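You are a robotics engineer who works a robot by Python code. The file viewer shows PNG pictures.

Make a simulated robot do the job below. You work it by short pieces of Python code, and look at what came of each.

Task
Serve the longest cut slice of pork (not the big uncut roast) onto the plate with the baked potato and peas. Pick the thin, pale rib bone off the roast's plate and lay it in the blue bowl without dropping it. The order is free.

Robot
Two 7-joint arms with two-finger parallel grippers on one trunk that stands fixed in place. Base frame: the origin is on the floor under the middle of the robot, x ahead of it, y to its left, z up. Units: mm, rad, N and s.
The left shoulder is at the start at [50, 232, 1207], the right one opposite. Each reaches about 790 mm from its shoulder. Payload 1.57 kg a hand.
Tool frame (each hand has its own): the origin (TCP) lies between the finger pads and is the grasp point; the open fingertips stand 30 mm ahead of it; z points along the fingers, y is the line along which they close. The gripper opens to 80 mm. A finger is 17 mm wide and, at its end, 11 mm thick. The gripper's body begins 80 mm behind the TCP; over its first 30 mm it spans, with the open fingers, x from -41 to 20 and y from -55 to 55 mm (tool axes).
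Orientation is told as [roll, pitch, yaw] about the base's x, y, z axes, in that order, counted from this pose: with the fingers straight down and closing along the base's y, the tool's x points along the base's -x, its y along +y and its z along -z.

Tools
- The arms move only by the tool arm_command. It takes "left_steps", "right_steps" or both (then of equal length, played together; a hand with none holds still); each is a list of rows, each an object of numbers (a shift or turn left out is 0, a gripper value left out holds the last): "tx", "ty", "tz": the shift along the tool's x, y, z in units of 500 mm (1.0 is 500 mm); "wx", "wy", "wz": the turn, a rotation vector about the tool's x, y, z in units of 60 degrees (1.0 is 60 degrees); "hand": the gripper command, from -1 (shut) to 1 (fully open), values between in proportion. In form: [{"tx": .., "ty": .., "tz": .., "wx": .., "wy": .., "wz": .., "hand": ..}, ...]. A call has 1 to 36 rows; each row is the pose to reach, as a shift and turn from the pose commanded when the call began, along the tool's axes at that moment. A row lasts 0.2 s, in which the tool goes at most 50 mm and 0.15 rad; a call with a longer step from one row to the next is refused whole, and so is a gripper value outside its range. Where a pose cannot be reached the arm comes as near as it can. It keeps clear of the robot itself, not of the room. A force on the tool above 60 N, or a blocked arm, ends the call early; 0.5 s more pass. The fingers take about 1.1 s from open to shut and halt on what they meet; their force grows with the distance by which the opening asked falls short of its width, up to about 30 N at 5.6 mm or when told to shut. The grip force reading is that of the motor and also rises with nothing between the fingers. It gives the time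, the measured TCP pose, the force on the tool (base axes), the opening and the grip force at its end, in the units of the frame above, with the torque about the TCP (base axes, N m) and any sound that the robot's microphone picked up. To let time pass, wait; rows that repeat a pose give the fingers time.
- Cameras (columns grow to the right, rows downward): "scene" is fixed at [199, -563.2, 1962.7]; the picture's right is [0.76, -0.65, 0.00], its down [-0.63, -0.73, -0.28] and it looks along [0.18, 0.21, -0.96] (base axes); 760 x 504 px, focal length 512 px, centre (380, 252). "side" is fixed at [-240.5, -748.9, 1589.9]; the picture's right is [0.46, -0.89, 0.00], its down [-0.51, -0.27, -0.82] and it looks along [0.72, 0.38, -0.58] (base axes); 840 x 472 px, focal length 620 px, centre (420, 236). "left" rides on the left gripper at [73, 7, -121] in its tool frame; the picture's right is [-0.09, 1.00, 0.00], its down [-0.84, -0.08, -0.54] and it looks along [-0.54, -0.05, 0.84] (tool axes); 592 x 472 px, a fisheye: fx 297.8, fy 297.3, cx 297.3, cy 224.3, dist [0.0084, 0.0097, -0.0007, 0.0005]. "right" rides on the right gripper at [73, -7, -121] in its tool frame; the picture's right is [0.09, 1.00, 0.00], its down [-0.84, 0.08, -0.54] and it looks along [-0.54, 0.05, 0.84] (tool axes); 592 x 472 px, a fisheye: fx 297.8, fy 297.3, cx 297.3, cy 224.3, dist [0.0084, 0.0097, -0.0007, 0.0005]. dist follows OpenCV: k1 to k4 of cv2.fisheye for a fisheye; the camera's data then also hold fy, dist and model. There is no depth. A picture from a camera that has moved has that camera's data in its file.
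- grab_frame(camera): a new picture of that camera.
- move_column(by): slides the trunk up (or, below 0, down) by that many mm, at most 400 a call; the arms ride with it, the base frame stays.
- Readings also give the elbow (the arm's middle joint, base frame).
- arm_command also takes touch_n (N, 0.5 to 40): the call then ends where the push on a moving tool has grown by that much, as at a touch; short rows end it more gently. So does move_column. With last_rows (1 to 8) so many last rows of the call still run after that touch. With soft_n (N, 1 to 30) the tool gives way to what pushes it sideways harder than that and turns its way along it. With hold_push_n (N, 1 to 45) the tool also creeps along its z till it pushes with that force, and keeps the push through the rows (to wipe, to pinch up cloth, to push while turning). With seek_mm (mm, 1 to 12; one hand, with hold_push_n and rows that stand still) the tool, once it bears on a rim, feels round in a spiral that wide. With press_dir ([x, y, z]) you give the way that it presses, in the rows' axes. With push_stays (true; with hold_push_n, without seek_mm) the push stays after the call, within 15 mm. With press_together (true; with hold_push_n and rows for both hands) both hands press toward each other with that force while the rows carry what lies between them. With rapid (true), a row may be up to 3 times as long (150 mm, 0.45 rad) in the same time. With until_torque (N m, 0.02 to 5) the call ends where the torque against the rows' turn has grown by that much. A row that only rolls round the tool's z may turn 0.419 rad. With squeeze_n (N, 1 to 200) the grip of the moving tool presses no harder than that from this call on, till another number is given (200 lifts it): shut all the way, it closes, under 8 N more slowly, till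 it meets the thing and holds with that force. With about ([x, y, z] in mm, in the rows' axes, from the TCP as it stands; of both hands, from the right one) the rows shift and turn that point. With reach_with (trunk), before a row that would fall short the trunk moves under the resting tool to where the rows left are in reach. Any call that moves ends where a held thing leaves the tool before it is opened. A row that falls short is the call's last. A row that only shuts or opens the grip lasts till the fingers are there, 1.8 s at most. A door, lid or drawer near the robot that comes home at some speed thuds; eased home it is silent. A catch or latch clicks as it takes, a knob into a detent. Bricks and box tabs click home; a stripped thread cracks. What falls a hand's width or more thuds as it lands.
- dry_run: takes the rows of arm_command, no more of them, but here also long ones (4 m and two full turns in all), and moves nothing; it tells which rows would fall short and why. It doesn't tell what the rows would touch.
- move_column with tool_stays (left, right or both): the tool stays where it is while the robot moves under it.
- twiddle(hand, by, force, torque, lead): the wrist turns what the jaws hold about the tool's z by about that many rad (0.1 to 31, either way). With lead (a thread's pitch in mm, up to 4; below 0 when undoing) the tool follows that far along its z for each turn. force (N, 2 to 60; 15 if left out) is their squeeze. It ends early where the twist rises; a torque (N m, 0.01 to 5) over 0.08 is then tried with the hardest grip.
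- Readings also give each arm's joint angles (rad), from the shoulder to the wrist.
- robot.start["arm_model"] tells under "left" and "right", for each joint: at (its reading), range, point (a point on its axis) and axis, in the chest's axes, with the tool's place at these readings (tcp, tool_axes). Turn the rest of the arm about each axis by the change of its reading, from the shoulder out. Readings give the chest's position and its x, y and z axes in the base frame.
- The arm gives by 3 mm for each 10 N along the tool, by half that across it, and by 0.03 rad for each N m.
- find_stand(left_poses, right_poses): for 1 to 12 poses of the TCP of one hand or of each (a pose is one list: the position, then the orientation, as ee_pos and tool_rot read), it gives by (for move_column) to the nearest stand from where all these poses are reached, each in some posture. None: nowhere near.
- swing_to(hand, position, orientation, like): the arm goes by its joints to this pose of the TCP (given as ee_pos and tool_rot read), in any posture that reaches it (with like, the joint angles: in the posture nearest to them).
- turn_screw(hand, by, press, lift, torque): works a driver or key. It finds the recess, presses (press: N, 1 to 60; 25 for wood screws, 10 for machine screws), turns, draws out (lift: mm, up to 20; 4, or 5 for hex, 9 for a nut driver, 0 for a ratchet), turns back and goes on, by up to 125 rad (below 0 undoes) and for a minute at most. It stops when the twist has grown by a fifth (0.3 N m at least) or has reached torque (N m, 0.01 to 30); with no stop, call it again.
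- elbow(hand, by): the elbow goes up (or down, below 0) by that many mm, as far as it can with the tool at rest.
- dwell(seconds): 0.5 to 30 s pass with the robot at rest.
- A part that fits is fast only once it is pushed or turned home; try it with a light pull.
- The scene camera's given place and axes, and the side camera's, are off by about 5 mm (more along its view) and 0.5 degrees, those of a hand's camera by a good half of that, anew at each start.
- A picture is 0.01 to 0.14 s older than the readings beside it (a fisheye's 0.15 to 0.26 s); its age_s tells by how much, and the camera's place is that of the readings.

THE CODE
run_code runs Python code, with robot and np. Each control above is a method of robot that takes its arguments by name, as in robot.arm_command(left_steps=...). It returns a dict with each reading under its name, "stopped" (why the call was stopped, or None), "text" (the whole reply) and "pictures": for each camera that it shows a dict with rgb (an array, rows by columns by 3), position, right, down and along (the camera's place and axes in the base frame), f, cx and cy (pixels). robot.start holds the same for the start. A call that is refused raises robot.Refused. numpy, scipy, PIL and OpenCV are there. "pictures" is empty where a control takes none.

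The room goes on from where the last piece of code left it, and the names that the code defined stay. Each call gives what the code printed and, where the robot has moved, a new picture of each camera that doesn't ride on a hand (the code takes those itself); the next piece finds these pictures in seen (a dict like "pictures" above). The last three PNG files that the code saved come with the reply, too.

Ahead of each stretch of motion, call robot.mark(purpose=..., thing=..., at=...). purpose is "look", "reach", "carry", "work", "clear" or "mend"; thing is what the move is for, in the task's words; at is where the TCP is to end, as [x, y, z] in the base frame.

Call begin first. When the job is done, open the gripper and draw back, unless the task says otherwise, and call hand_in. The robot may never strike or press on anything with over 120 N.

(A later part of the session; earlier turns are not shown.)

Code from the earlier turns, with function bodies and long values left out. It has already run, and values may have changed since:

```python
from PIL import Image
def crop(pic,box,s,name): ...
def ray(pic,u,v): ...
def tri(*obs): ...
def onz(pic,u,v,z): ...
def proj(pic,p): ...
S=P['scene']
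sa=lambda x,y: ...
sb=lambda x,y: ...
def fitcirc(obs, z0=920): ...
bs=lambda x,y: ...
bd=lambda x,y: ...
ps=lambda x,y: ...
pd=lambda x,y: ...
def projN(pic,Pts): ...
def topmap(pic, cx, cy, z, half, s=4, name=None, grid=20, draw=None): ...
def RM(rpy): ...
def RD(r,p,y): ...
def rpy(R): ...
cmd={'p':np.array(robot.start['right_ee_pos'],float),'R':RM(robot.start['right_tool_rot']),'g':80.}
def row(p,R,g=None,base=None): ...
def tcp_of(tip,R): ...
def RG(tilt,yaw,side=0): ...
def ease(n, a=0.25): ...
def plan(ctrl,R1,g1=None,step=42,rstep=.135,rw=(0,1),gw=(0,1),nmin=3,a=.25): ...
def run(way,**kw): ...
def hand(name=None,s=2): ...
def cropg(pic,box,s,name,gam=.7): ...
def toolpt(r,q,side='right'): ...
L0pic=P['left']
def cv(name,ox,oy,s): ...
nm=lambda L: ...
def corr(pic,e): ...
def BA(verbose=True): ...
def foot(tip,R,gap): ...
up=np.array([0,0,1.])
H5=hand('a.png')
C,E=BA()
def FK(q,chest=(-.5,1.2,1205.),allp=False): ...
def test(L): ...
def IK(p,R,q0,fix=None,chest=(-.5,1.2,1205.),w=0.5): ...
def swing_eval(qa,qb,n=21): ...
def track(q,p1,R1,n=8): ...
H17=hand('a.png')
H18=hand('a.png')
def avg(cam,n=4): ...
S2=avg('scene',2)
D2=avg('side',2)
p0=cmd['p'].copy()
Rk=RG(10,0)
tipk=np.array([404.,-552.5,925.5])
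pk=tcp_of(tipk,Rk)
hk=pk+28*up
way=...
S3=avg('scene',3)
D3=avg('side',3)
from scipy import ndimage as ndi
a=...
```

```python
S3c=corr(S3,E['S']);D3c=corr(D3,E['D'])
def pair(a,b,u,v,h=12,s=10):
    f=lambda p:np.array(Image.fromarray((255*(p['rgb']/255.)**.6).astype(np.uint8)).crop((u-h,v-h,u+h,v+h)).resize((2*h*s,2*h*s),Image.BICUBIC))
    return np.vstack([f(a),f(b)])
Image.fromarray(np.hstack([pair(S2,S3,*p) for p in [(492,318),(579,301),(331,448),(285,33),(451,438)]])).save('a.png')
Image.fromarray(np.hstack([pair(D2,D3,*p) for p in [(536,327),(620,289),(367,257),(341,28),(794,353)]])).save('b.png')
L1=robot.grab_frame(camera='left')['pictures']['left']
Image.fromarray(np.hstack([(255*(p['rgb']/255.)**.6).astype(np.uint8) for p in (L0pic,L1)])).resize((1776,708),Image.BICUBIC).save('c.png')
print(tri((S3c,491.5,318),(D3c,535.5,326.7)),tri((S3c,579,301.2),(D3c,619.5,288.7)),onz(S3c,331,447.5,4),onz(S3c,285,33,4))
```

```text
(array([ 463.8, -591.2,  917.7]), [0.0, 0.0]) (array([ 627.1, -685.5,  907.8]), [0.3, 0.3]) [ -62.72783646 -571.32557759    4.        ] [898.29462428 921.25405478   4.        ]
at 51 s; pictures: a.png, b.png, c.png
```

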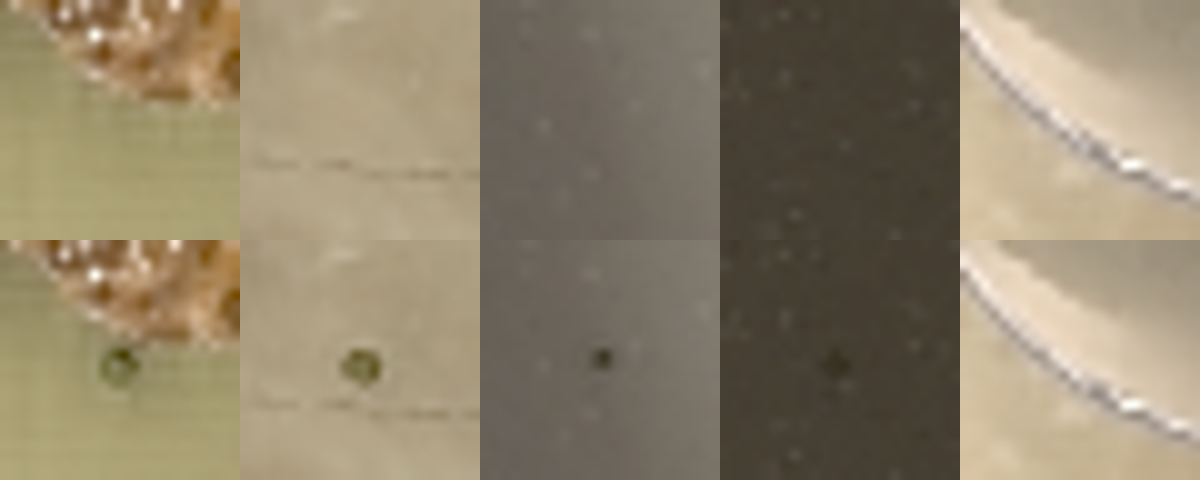

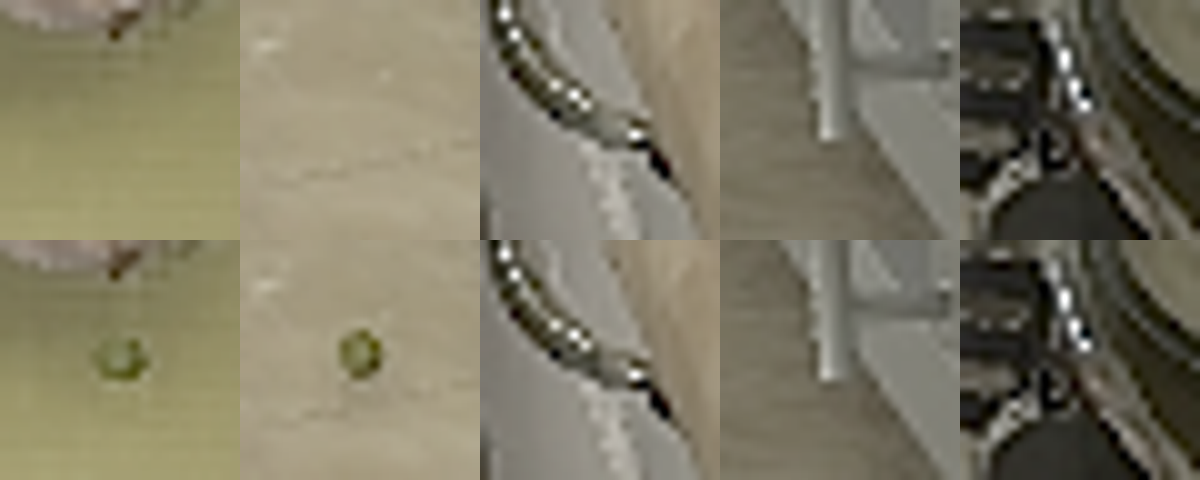

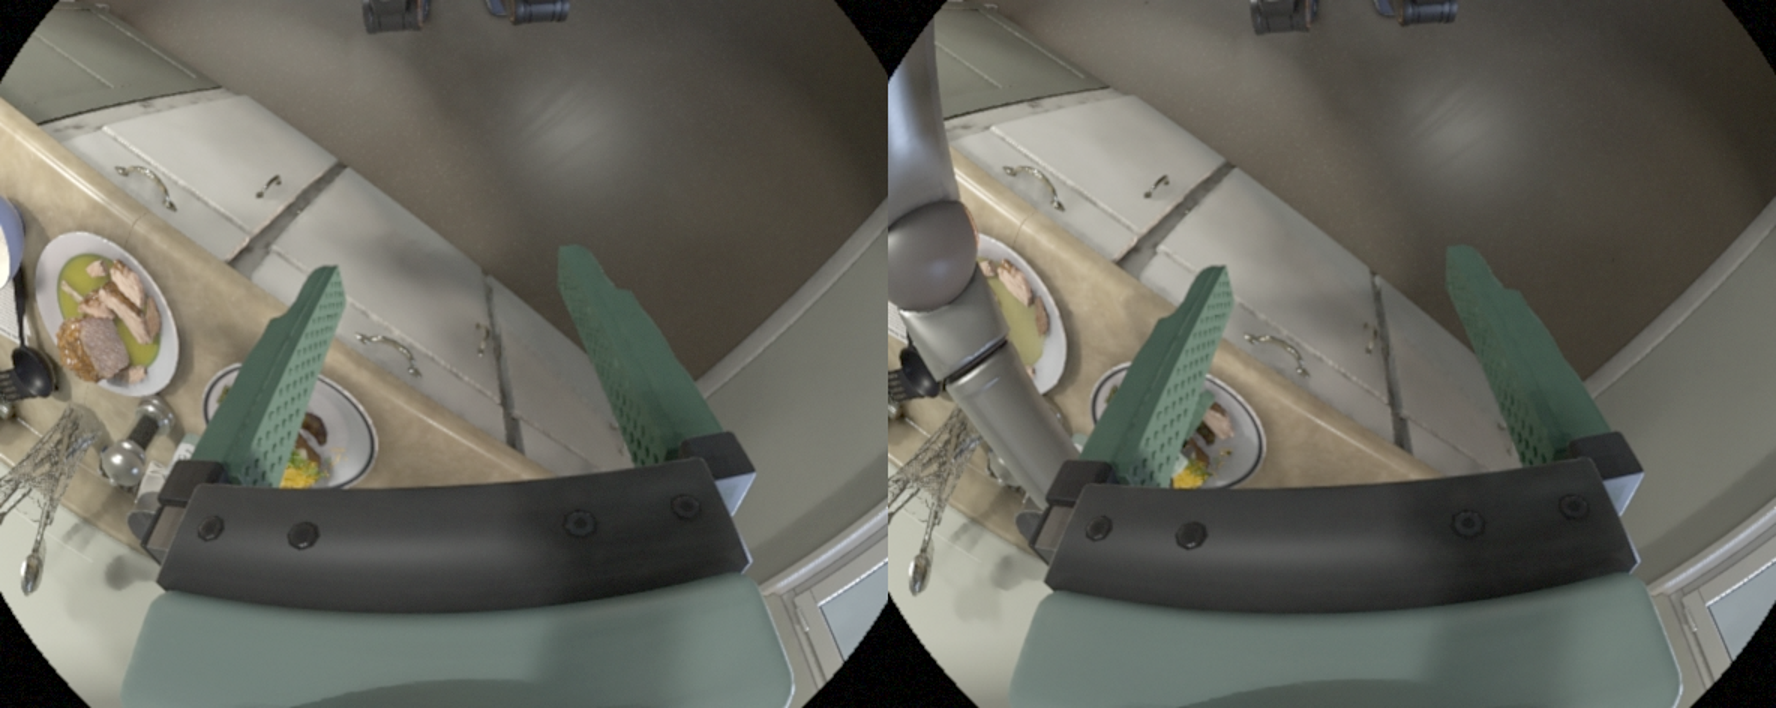

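```python
robot.mark(purpose='mend',thing='small pork chunk turned by the finger',at=[float(x) for x in pk])
r=run(way)
H22=hand('a.png');H22c=corr(H22,E['R']);tn=toolpt(r,(0,0,30));Rn=RM(r['right_tool_rot']);print(tn)
topmap(H22c,440,-550,927,60,8,'b.png',grid=10,draw=foot(tn,Rn,2))
S4=avg('scene',2);cropg(S4,(410,90,550,220),7,'c.png')
```

```text
clock: 54.7
right_ee_pos: [397.9, -551.3, 984.9]
right_tool_rot: [0.002, 0.176, 3.139]
right_force: [0.1, -0.6, 0.6]
right_torque: [0.02, -0.01, 0.0]
right_finger_gap: 2.1
right_grasp_force: 0.1
right_joint angles: [0.862, 1.539, -0.874, 1.531, -1.59, 1.381, -0.016]
right_elbow: [77.5, -525.6, 1200.0]
right joints allow a turn about the tool's z of: [2.967, -2.967]
trunk travel left (down, up): [-372.0, 71.0]
chest position: [-0.1, -1.2, 1203.0]
cmd [ 398.8 -552.5  983. ] [0.    0.175 3.142]
[ 403.15259959 -551.37361836  955.36350092]
at 55 s; pictures: scene, side, a.png, b.png, c.png
```

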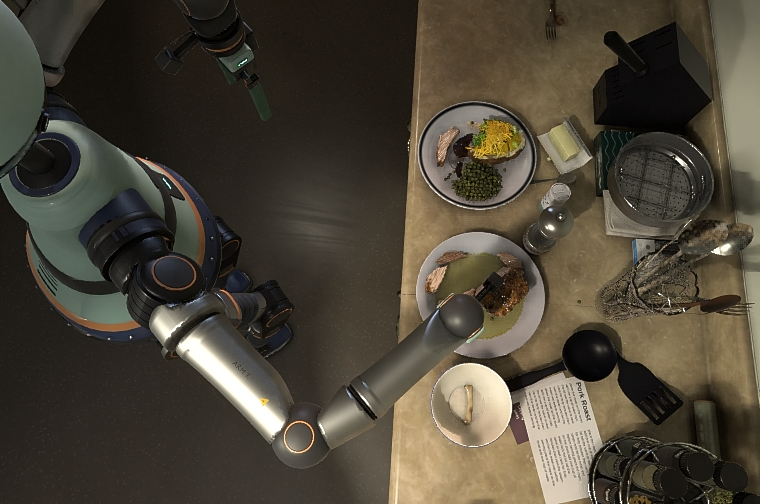

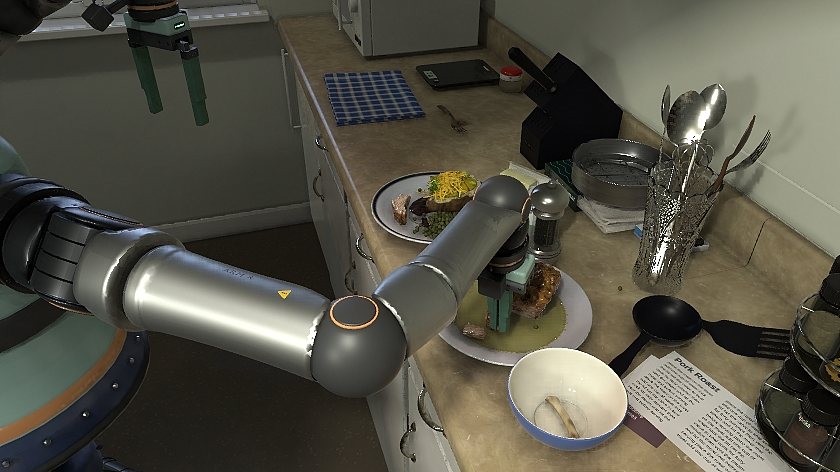

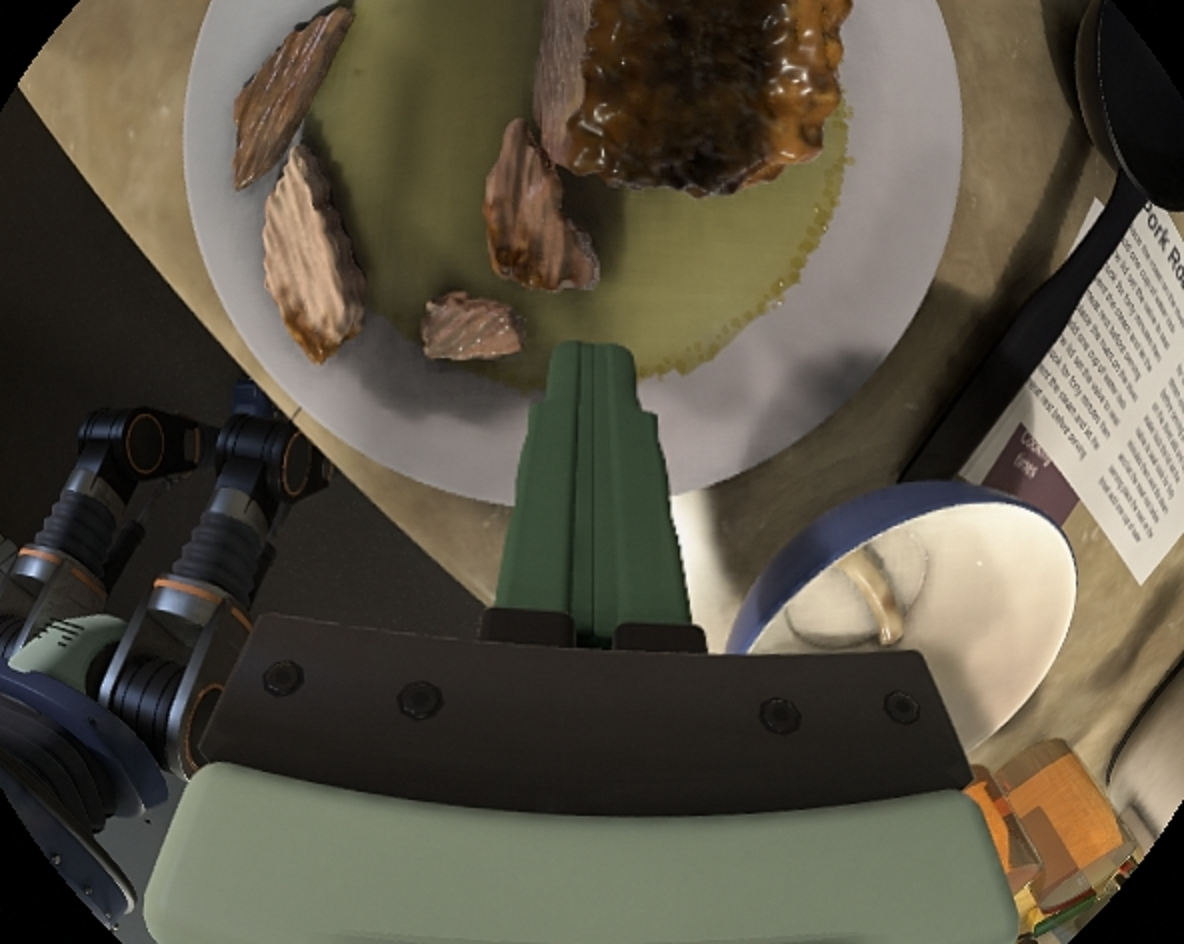

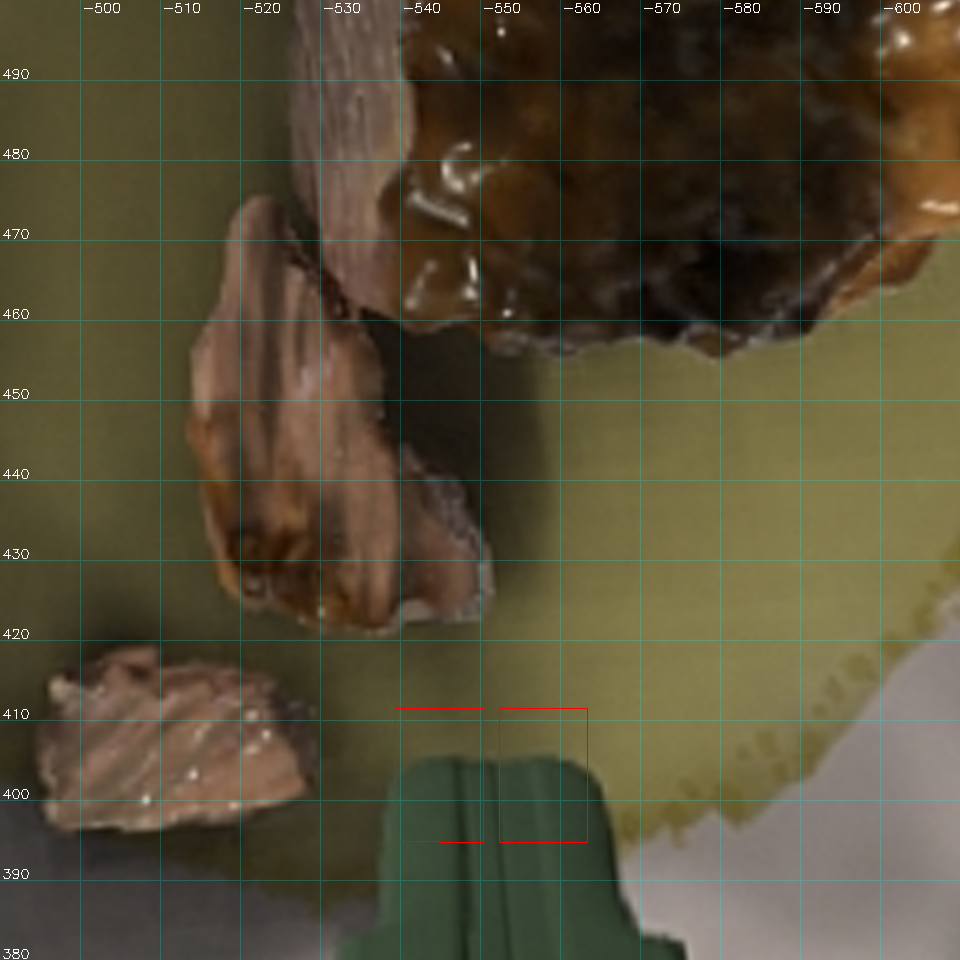

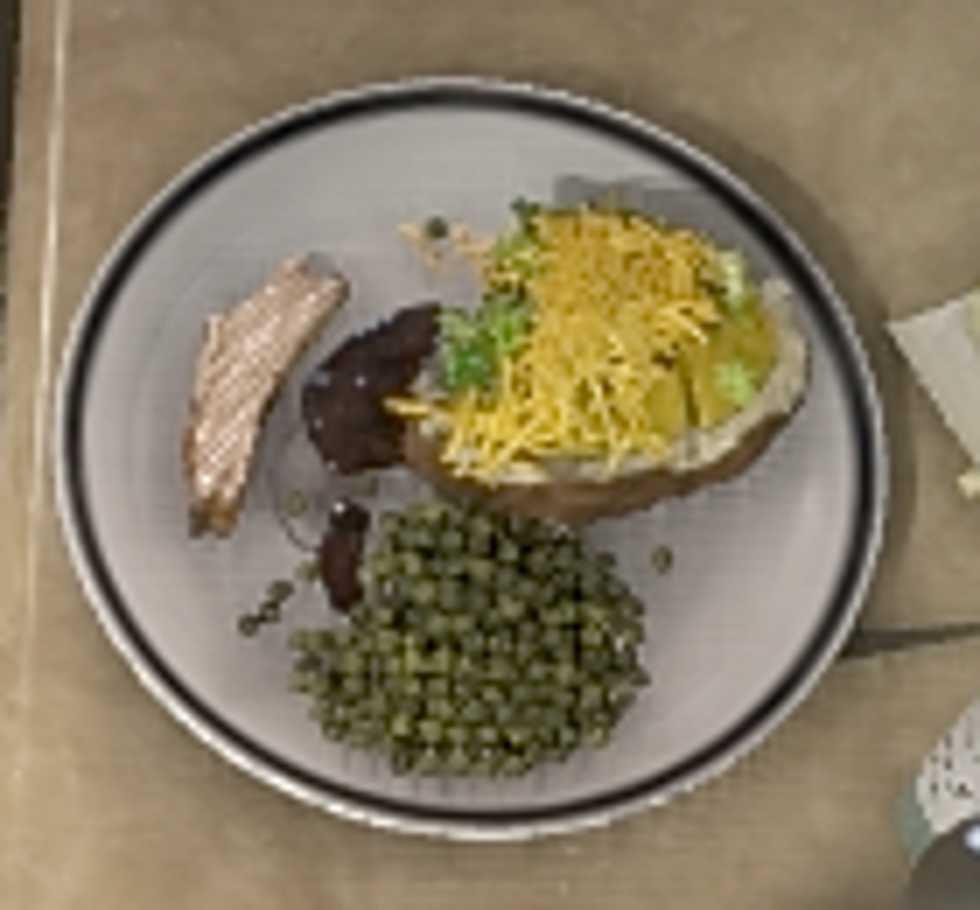

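```python
pk2=pk+np.array([2,-1.5,-.5]);p0=cmd['p'].copy()
robot.mark(purpose='mend',thing='small pork chunk turned by the finger',at=[float(x) for x in pk2+[23,0,0]])
way=[(p0+(pk2-p0)*f,Rk,None) for f in (.15,.4,.65,.85,.96)]+[(pk2+[d,0,0],Rk,None) for d in (1,4,7,10,13,16,19,21.5,23)]
r=run(way,touch_n=4)
H23=hand('a.png');H23c=corr(H23,E['R']);tn=toolpt(r,(0,0,30));Rn=RM(r['right_tool_rot']);print(tn)
a=np.hstack([topmap(p,452,-535,936,48,7,None,grid=10) for p in (C['H2'],H23c)]);Image.fromarray(a).save('b.png')
```

```text
clock: 58.2
right_ee_pos: [425.9, -553.0, 955.0]
right_tool_rot: [0.002, 0.176, 3.14]
right_force: [0.5, 0.2, 0.8]
right_torque: [-0.01, 0.02, 0.01]
right_finger_gap: 2.1
right_grasp_force: 0.0
right_joint angles: [0.864, 1.414, -0.883, 1.405, -1.663, 1.365, -0.044]
right_elbow: [101.6, -520.1, 1172.5]
right joints allow a turn about the tool's z of: [2.967, -2.967]
trunk travel left (down, up): [-372.0, 71.0]
chest position: [-0.2, -1.2, 1203.0]
cmd [ 423.8 -554.   954.5] [0.    0.175 3.142]
[ 431.15267058 -553.06836573  925.46350092]
at 58 s; pictures: scene, side, a.png, b.png
```

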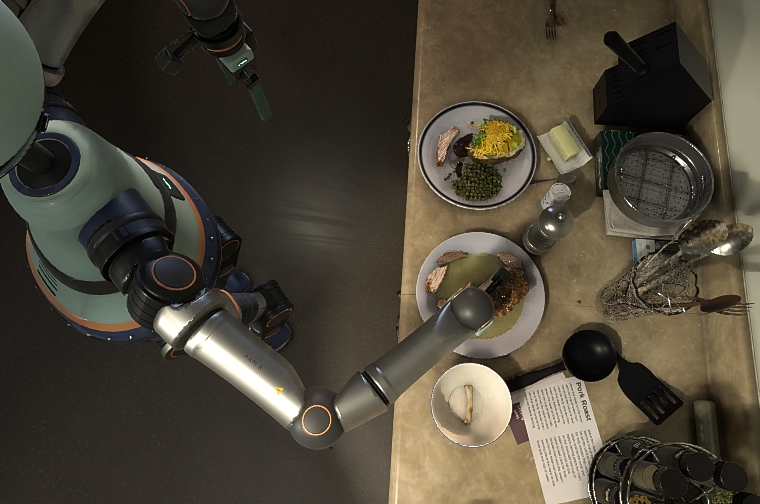

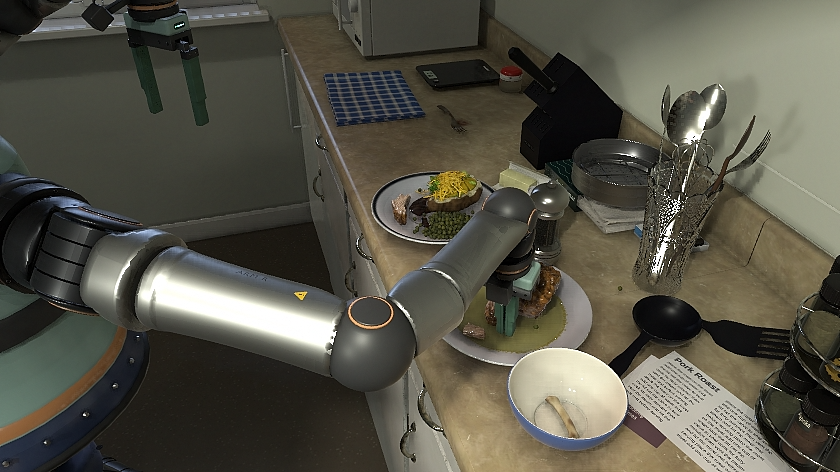

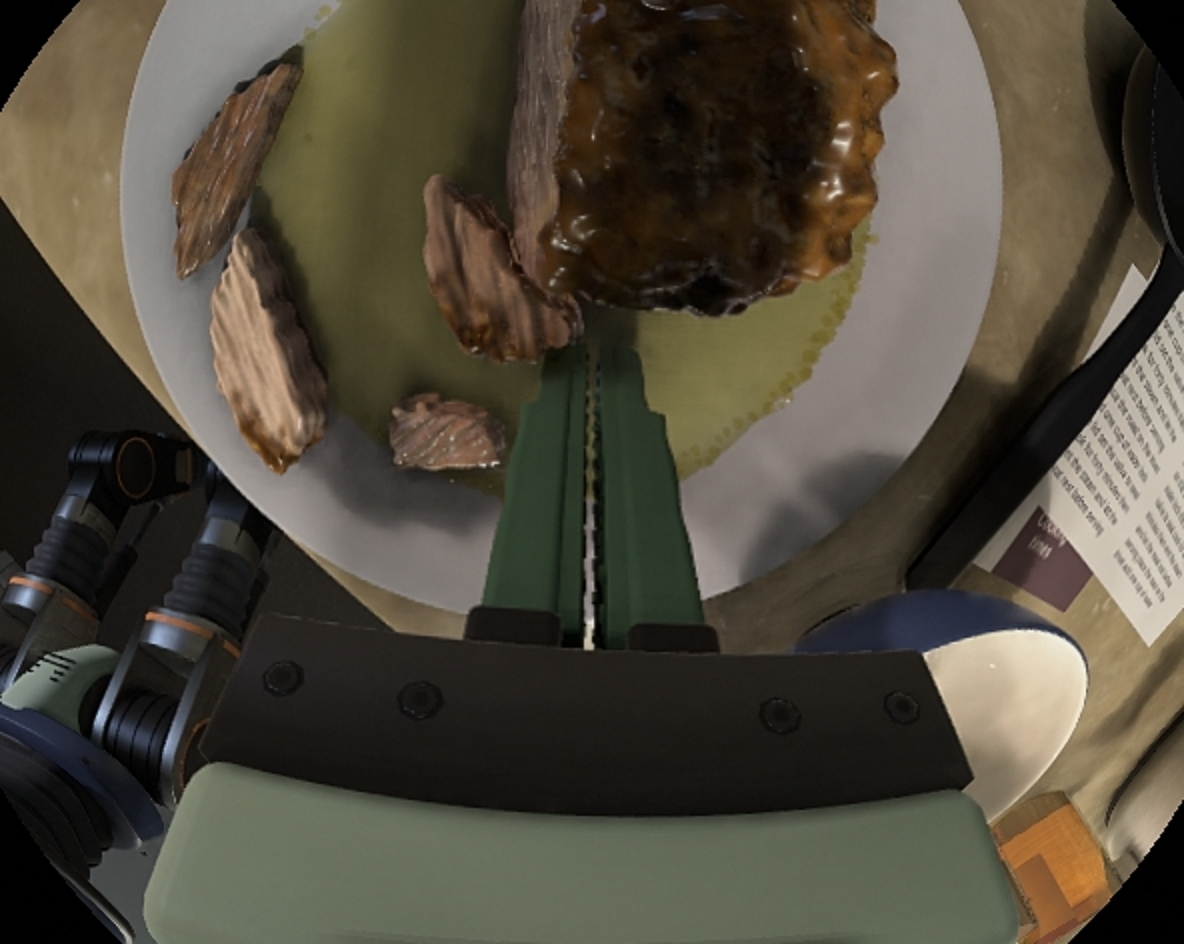

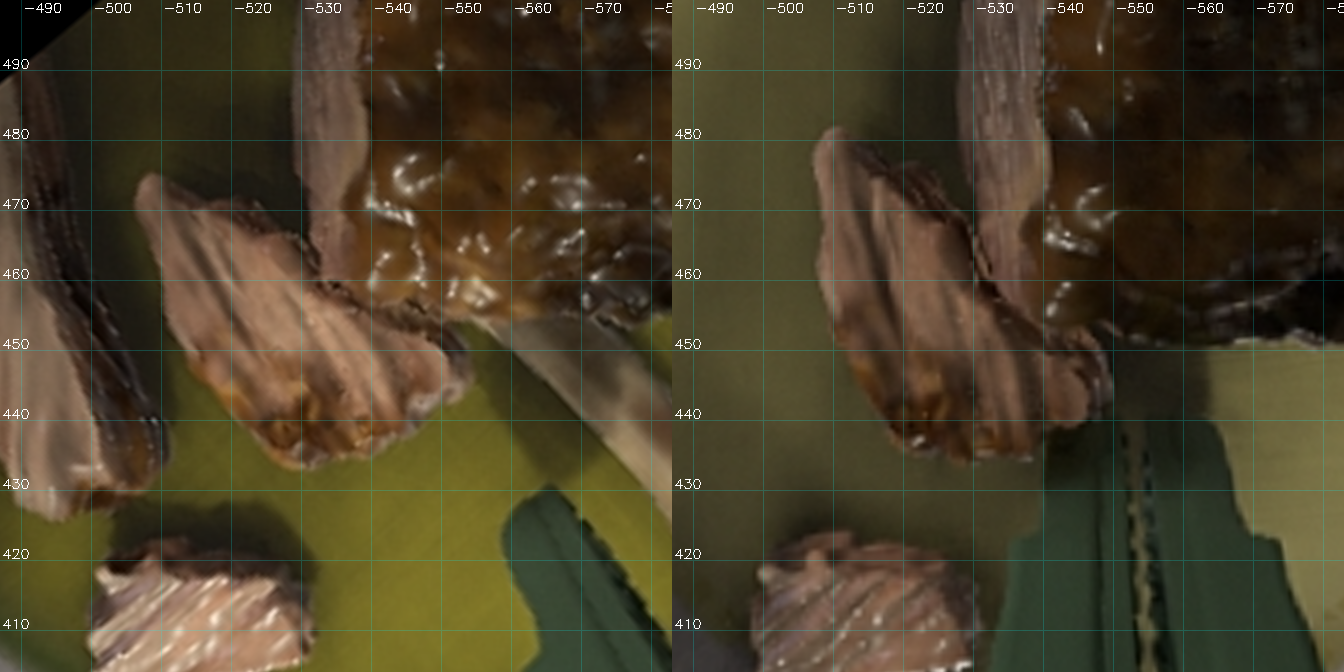

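```python
pea1=onz(S3c,491.5,318,924.3);print(pea1)
ya=np.radians(38);aa=np.array([np.cos(ya),np.sin(ya),0]);Rq=RG(12,38)
tipq=pea1-36*aa;tipq[2]=932;pq=tcp_of(tipq,Rq);p0=cmd['p'].copy()
way=plan([p0+np.array([-16,-6,6]),pq+np.array([-10,22,6]),pq],Rq,16,step=16,a=.3,rw=(.15,1),gw=(.35,.9))
print([ (p+30*R[:,2]).round(0).tolist() for p,R,_ in way])
pg=tcp_of(np.r_[(pea1-2*aa)[:2],922.8],Rq)
Rd=RG(14,10);pd_=tcp_of([703,-392,926],Rd)
t=robot.dry_run(right_steps=[row(*w) for w in way+[(pg,Rq,None),(pq+60*up,Rq,None),(tcp_of([600,-300,990],RG(12,20)),RG(12,20),None),(tcp_of([598,-300,926],RG(12,20)),RG(12,20),None)]])['text'];print(t)
robot.mark(purpose='mend',thing='stray pea on the roast plate',at=[float(x) for x in pg])
r=run(way)
H24=hand('a.png');H24c=corr(H24,E['R']);tn=toolpt(r,(0,0,30));Rn=RM(r['right_tool_rot']);print(tn)
topmap(H24c,450,-595,924.3,40,12,'b.png',grid=5,draw=foot(pg+30*Rq[:,2],Rq,16))
```

```text
[ 462.10623119 -590.99245041  924.3       ]
[[428.0, -555.0, 926.0], [423.0, -559.0, 928.0], [421.0, -568.0, 931.0], [422.0, -578.0, 933.0], [424.0, -588.0, 934.0], [427.0, -597.0, 934.0], [431.0, -606.0, 933.0], [433.0, -612.0, 932.0], [434.0, -613.0, 932.0]]
every row is in reach
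clock: 62.1
right_ee_pos: [428.8, -615.5, 962.4]
right_tool_rot: [0.0, 0.206, -2.477]
right_force: [-0.3, -0.7, 0.9]
right_torque: [0.03, 0.02, -0.02]
right_finger_gap: 16.2
right_grasp_force: 0.1
right_joint angles: [0.997, 1.267, -0.831, 0.92, -1.632, 1.518, -1.08]
right_elbow: [142.6, -510.8, 1155.9]
right joints allow a turn about the tool's z of: [4.014, -1.92]
trunk travel left (down, up): [-372.0, 71.0]
chest position: [-0.1, -1.2, 1203.0]
cmd [ 428.8 -617.   961.3] [ 0.     0.209 -2.478]
[ 433.63036525 -611.7154558   933.03429216]
at 62 s; pictures: scene, side, a.png, b.png
```

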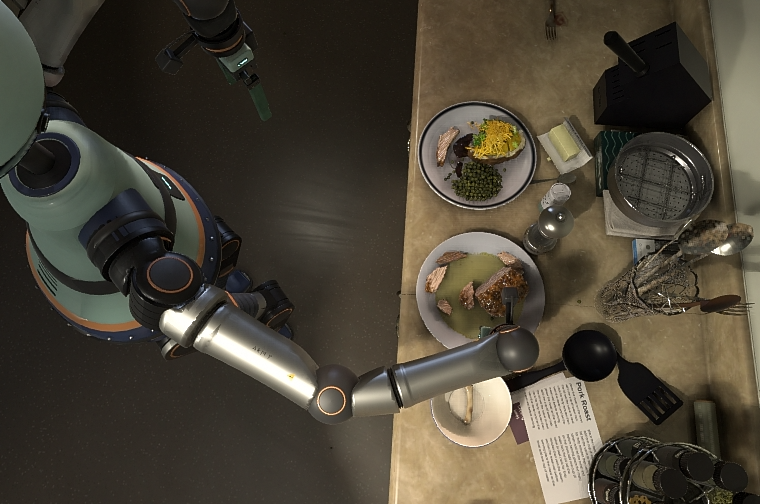

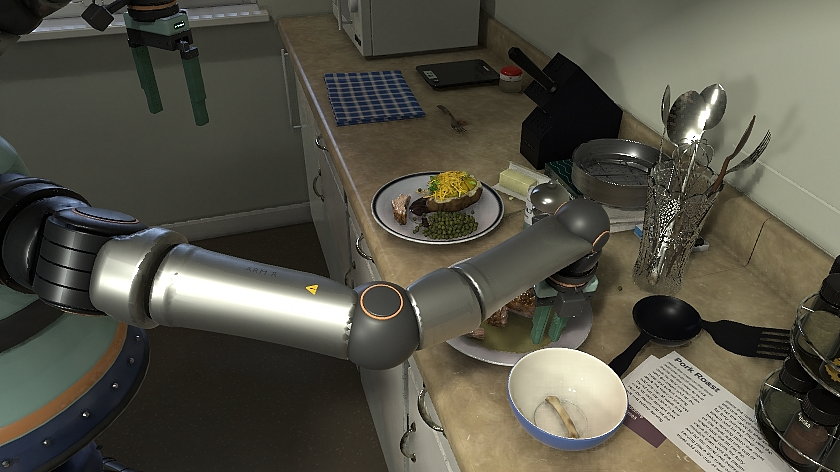

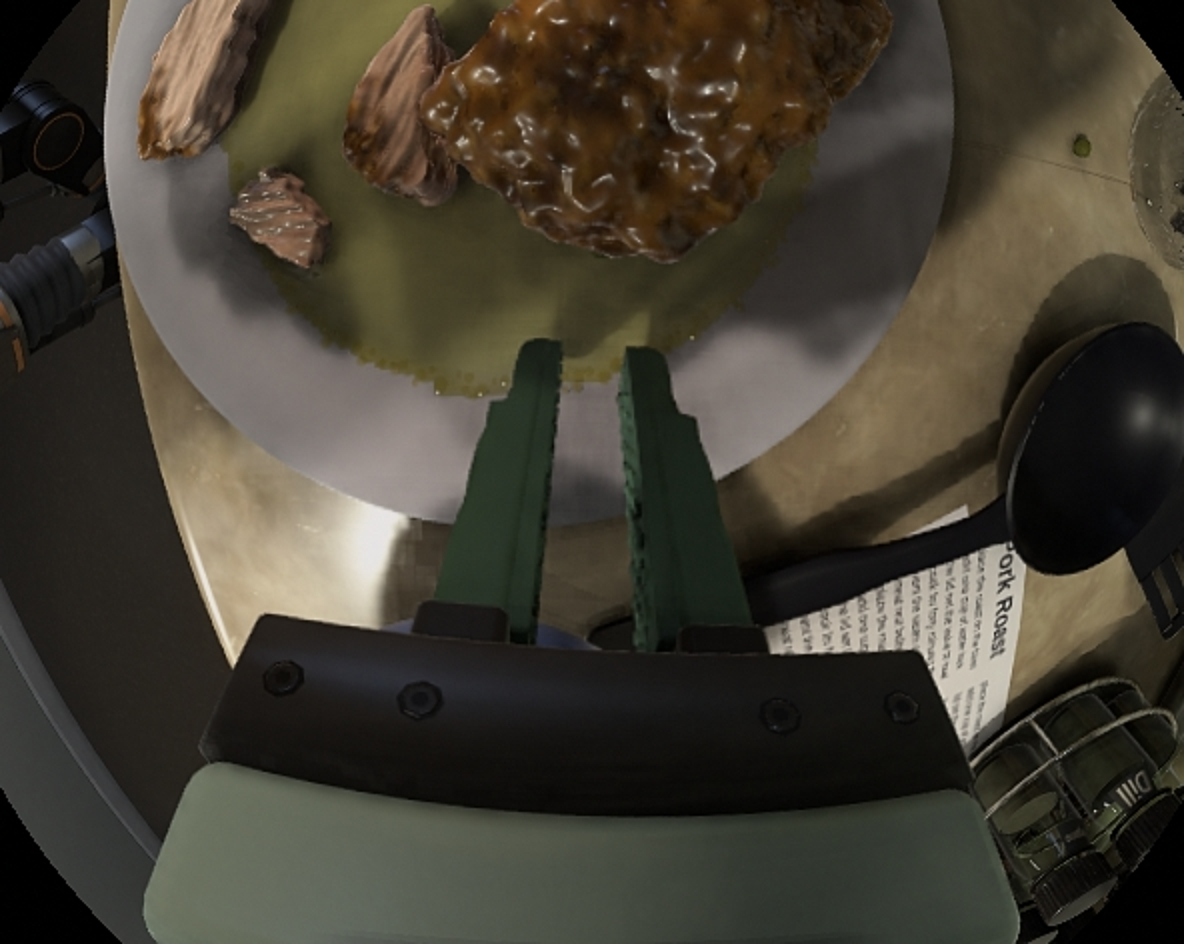

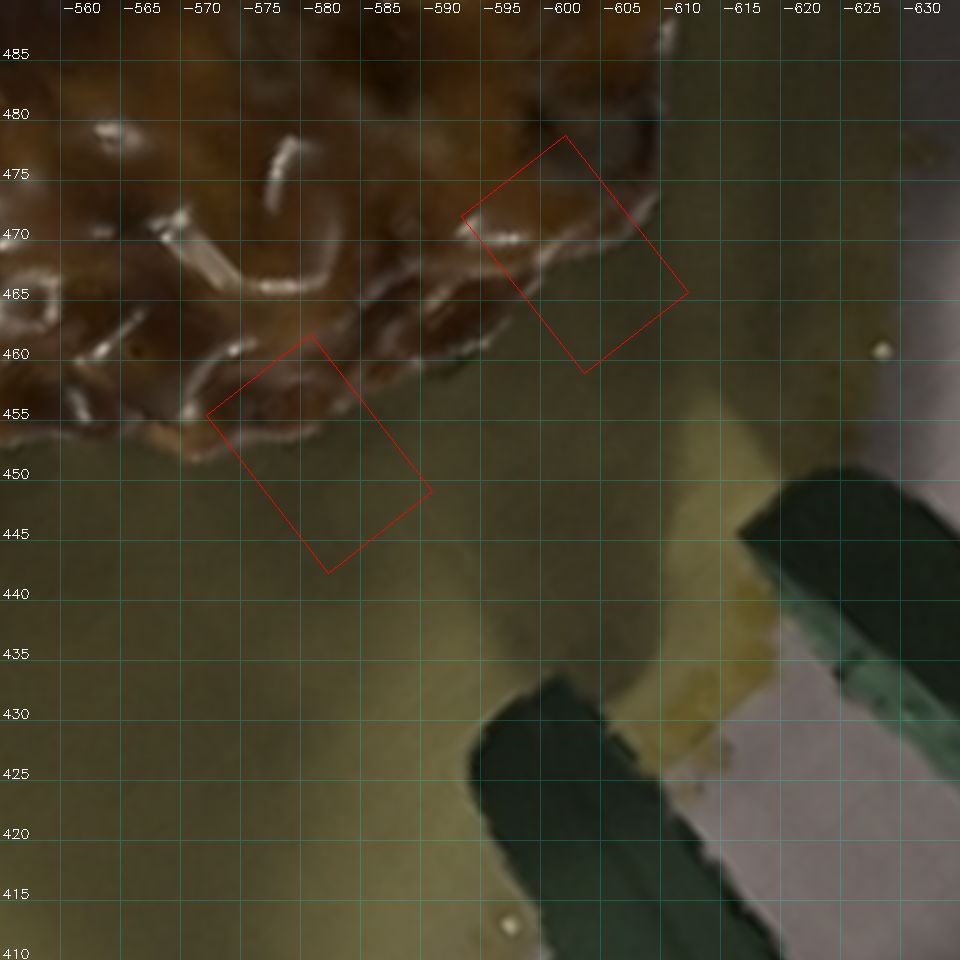

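```python
pea1=np.array([462.4,-591.,924.3]);ya=np.radians(33);aa=np.array([np.cos(ya),np.sin(ya),0]);Rq=RG(8,33)
tg=pea1-4.0*aa;tg[2]=923.3;pg=tcp_of(tg,Rq)
robot.mark(purpose='mend',thing='stray pea on the roast plate',at=[float(x) for x in pg])
way=plan([pg-18*aa+1*up,pg],Rq,None,step=5,a=.3,rw=(0,.6))
r=run(way,touch_n=5)
H25=hand('a.png');H25c=corr(H25,E['R']);tn=toolpt(r,(0,0,30));Rn=RM(r['right_tool_rot']);print(tn)
cropg(robot.grab_frame(camera='side')['pictures']['side'],(490,260,590,360),9,'c.png')
```

```text
clock: 64.2
right_ee_pos: [456.4, -593.7, 955.1]
right_tool_rot: [0.002, 0.138, -2.567]
right_force: [-0.1, -1.3, -0.3]
right_torque: [-0.01, -0.03, -0.02]
right_finger_gap: 16.2
right_grasp_force: 0.1
right_joint angles: [1.066, 1.168, -0.871, 0.904, -1.756, 1.543, -0.915]
right_elbow: [171.1, -496.6, 1153.2]
right joints allow a turn about the tool's z of: [3.84, -2.094]
trunk travel left (down, up): [-372.0, 71.0]
chest position: [-0.1, -1.2, 1203.0]
cmd [ 455.5 -595.5  953. ] [ 0.     0.14  -2.566]
[ 459.8967559  -591.50744355  925.38526637]
at 65 s; pictures: scene, side, a.png, c.png
```

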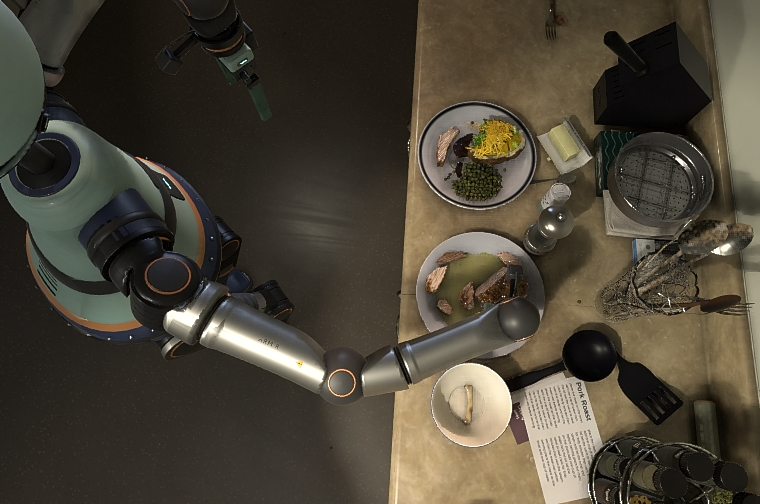

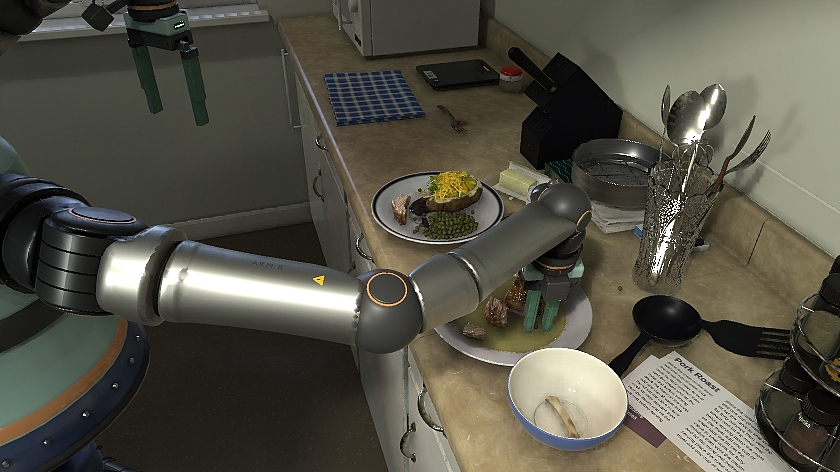

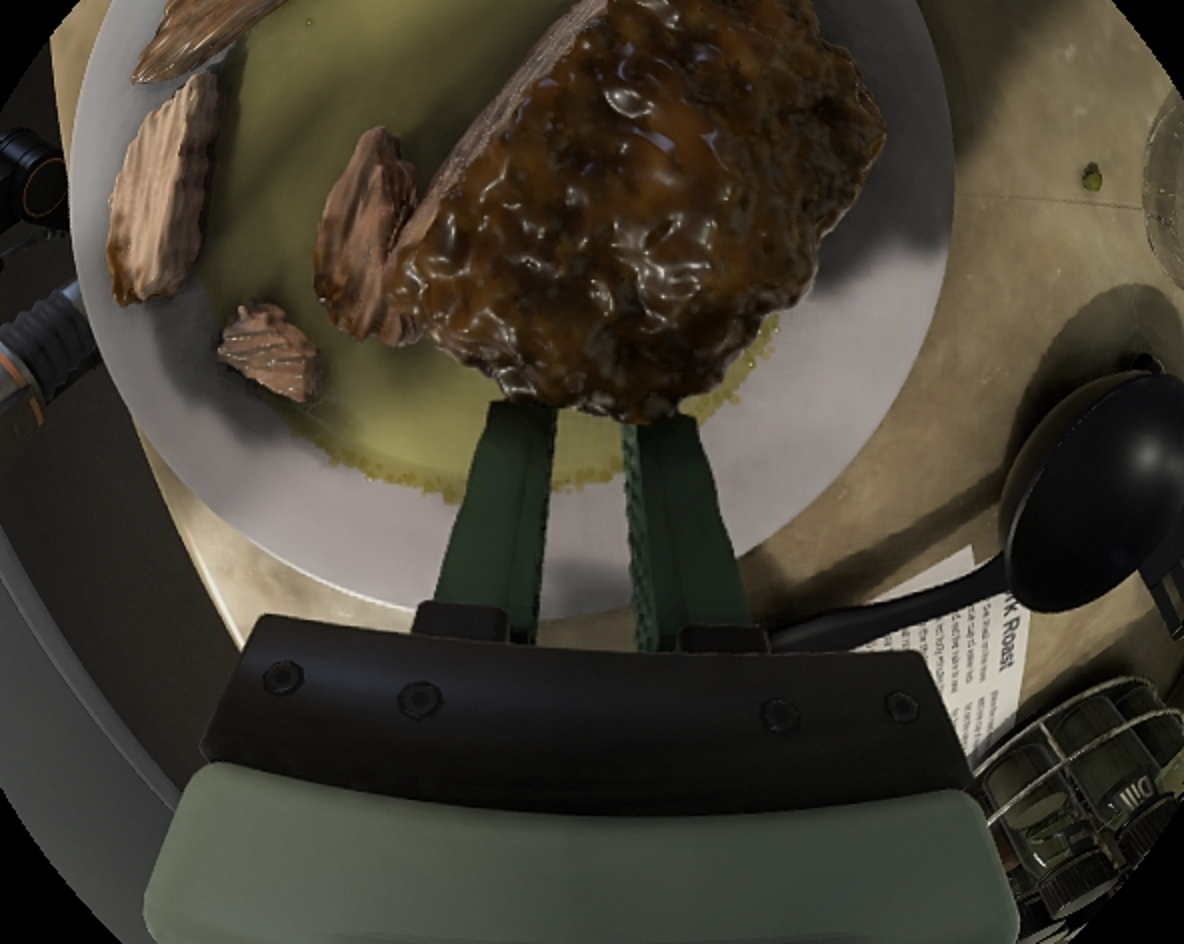

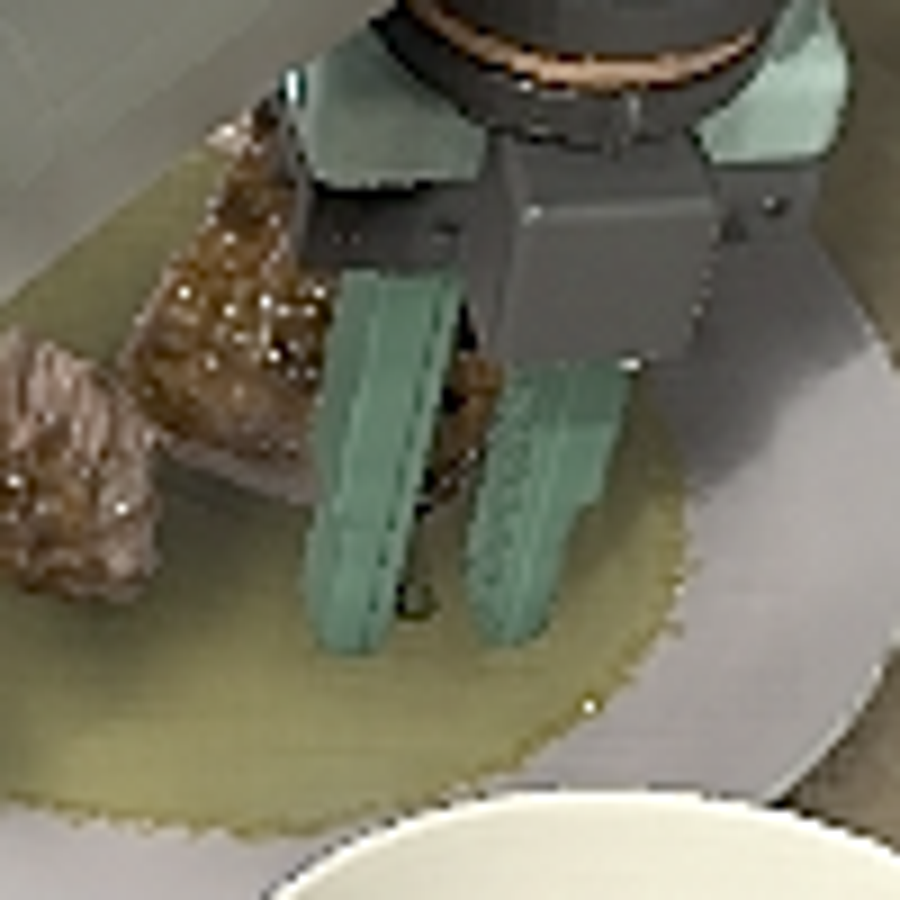

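```python
p0=cmd['p'].copy()
r=run([(p0-d*up,Rq,None) for d in np.arange(.8,5.0,.7)],touch_n=2.0)
print(toolpt(r,(0,0,30)))
cropg(robot.grab_frame(camera='side')['pictures']['side'],(505,290,565,350),14,'b.png')
r=run([(cmd['p'],cmd['R'],3.5)],squeeze_n=3)
cropg(robot.grab_frame(camera='side')['pictures']['side'],(505,290,565,350),14,'c.png')
```

```text
clock: 69.4
right_ee_pos: [455.8, -595.1, 950.6]
right_tool_rot: [0.002, 0.138, -2.567]
right_force: [0.5, 0.2, 0.6]
right_torque: [0.02, 0.0, -0.03]
right_finger_gap: 16.2
right_grasp_force: 0.1
right_joint angles: [1.059, 1.166, -0.871, 0.902, -1.752, 1.534, -0.916]
right_elbow: [171.0, -497.2, 1148.4]
right joints allow a turn about the tool's z of: [3.84, -2.094]
trunk travel left (down, up): [-372.0, 71.0]
chest position: [-0.1, -1.2, 1203.0]
stopped in row 7 (right hand): the force on the tool changed by as much as was asked; the commanded pose now lies on the row's line, as far along as the tool got
cmd [ 455.8 -595.1  950.6] [ 2.000e-03  1.380e-01 -2.567e+00]
[ 459.2967559  -592.90744355  920.88526637]
clock: 71.1
right_ee_pos: [455.4, -595.3, 950.7]
right_tool_rot: [0.002, 0.138, -2.567]
right_force: [-0.2, -0.2, 0.9]
right_mean force: [-0.23, -0.09, 0.08]
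right_torque: [0.02, 0.0, 0.0]
right_finger_gap: 4.3
right_grasp_force: 0.6
right_joint angles: [1.058, 1.168, -0.871, 0.904, -1.752, 1.534, -0.916]
right_elbow: [169.4, -496.0, 1150.1]
right joints allow a turn about the tool's z of: [3.84, -2.094]
trunk travel left (down, up): [-372.0, 71.0]
chest position: [-0.2, -1.2, 1203.0]
cmd [ 455.8 -595.1  950.6] [ 2.000e-03  1.380e-01 -2.567e+00]
at 71 s; pictures: scene, side, b.png, c.png
```

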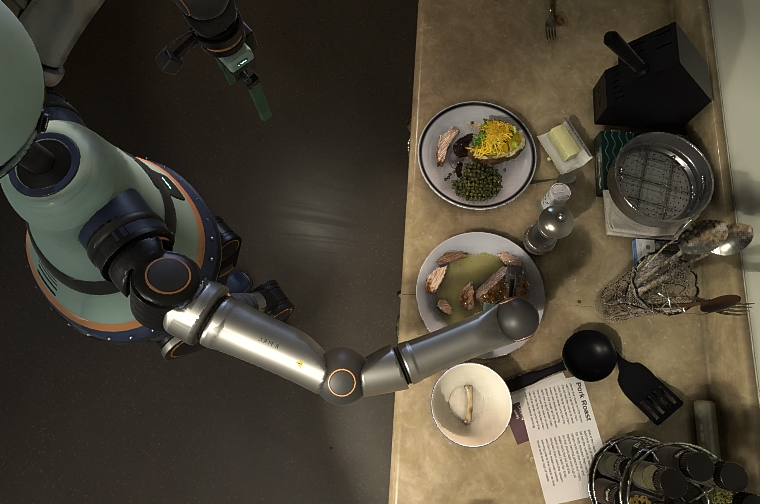

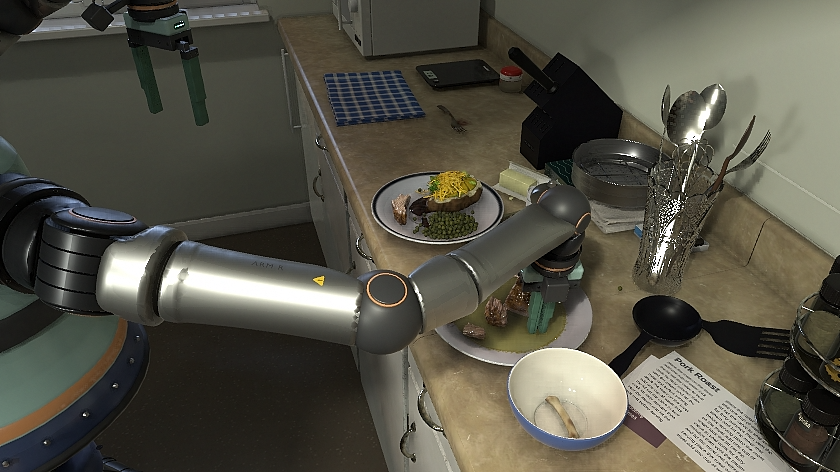

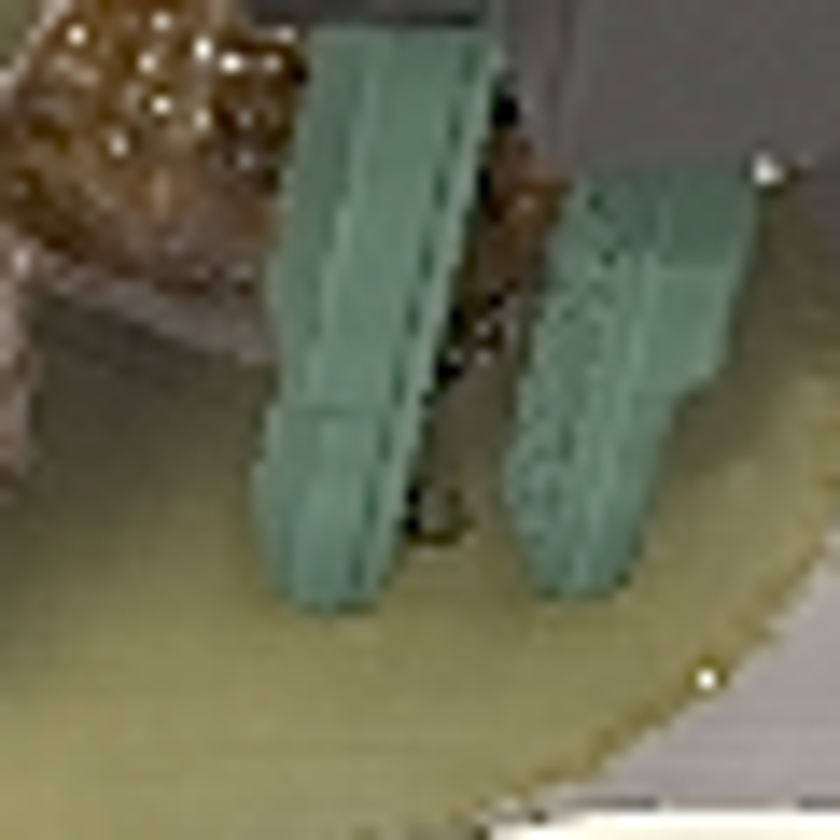

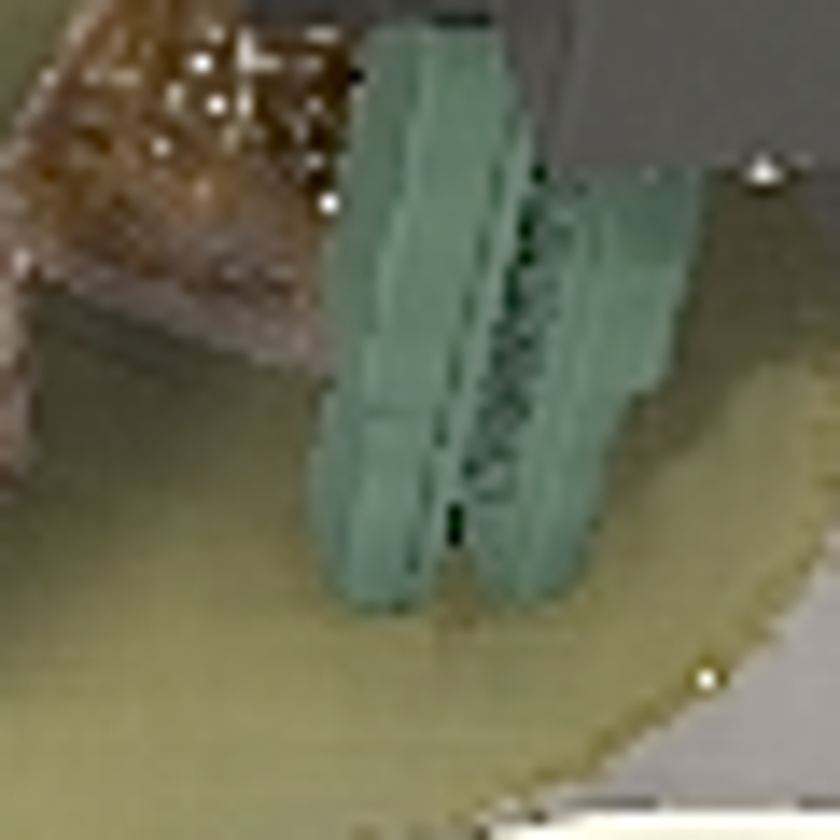

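```python
p0=cmd['p'].copy()
robot.mark(purpose='mend',thing='stray pea on the roast plate',at=[596.,-304.,955.])
r=run(plan([p0-12*aa+3*up,p0-24*aa+10*up,p0-26*aa+45*up],Rq,None,step=10,a=.35))
H26=hand('a.png');cropg(H26,(250,130,350,230),9,'b.png')
cropg(robot.grab_frame(camera='side')['pictures']['side'],(490,260,590,360),9,'c.png')
```

```text
clock: 73.6
right_ee_pos: [434.3, -610.7, 995.7]
right_tool_rot: [0.002, 0.138, -2.567]
right_force: [-0.6, -1.1, -0.3]
right_torque: [-0.04, 0.03, 0.02]
right_finger_gap: 4.3
right_grasp_force: 0.2
right_joint angles: [1.112, 1.248, -0.846, 0.956, -1.744, 1.634, -0.929]
right_elbow: [152.5, -507.4, 1168.1]
right joints allow a turn about the tool's z of: [3.84, -1.92]
trunk travel left (down, up): [-372.0, 71.0]
chest position: [-0.1, -1.2, 1203.0]
cmd [ 434.  -609.3  995.6] [ 0.     0.14  -2.566]
at 74 s; pictures: scene, side, a.png, b.png, c.png
```

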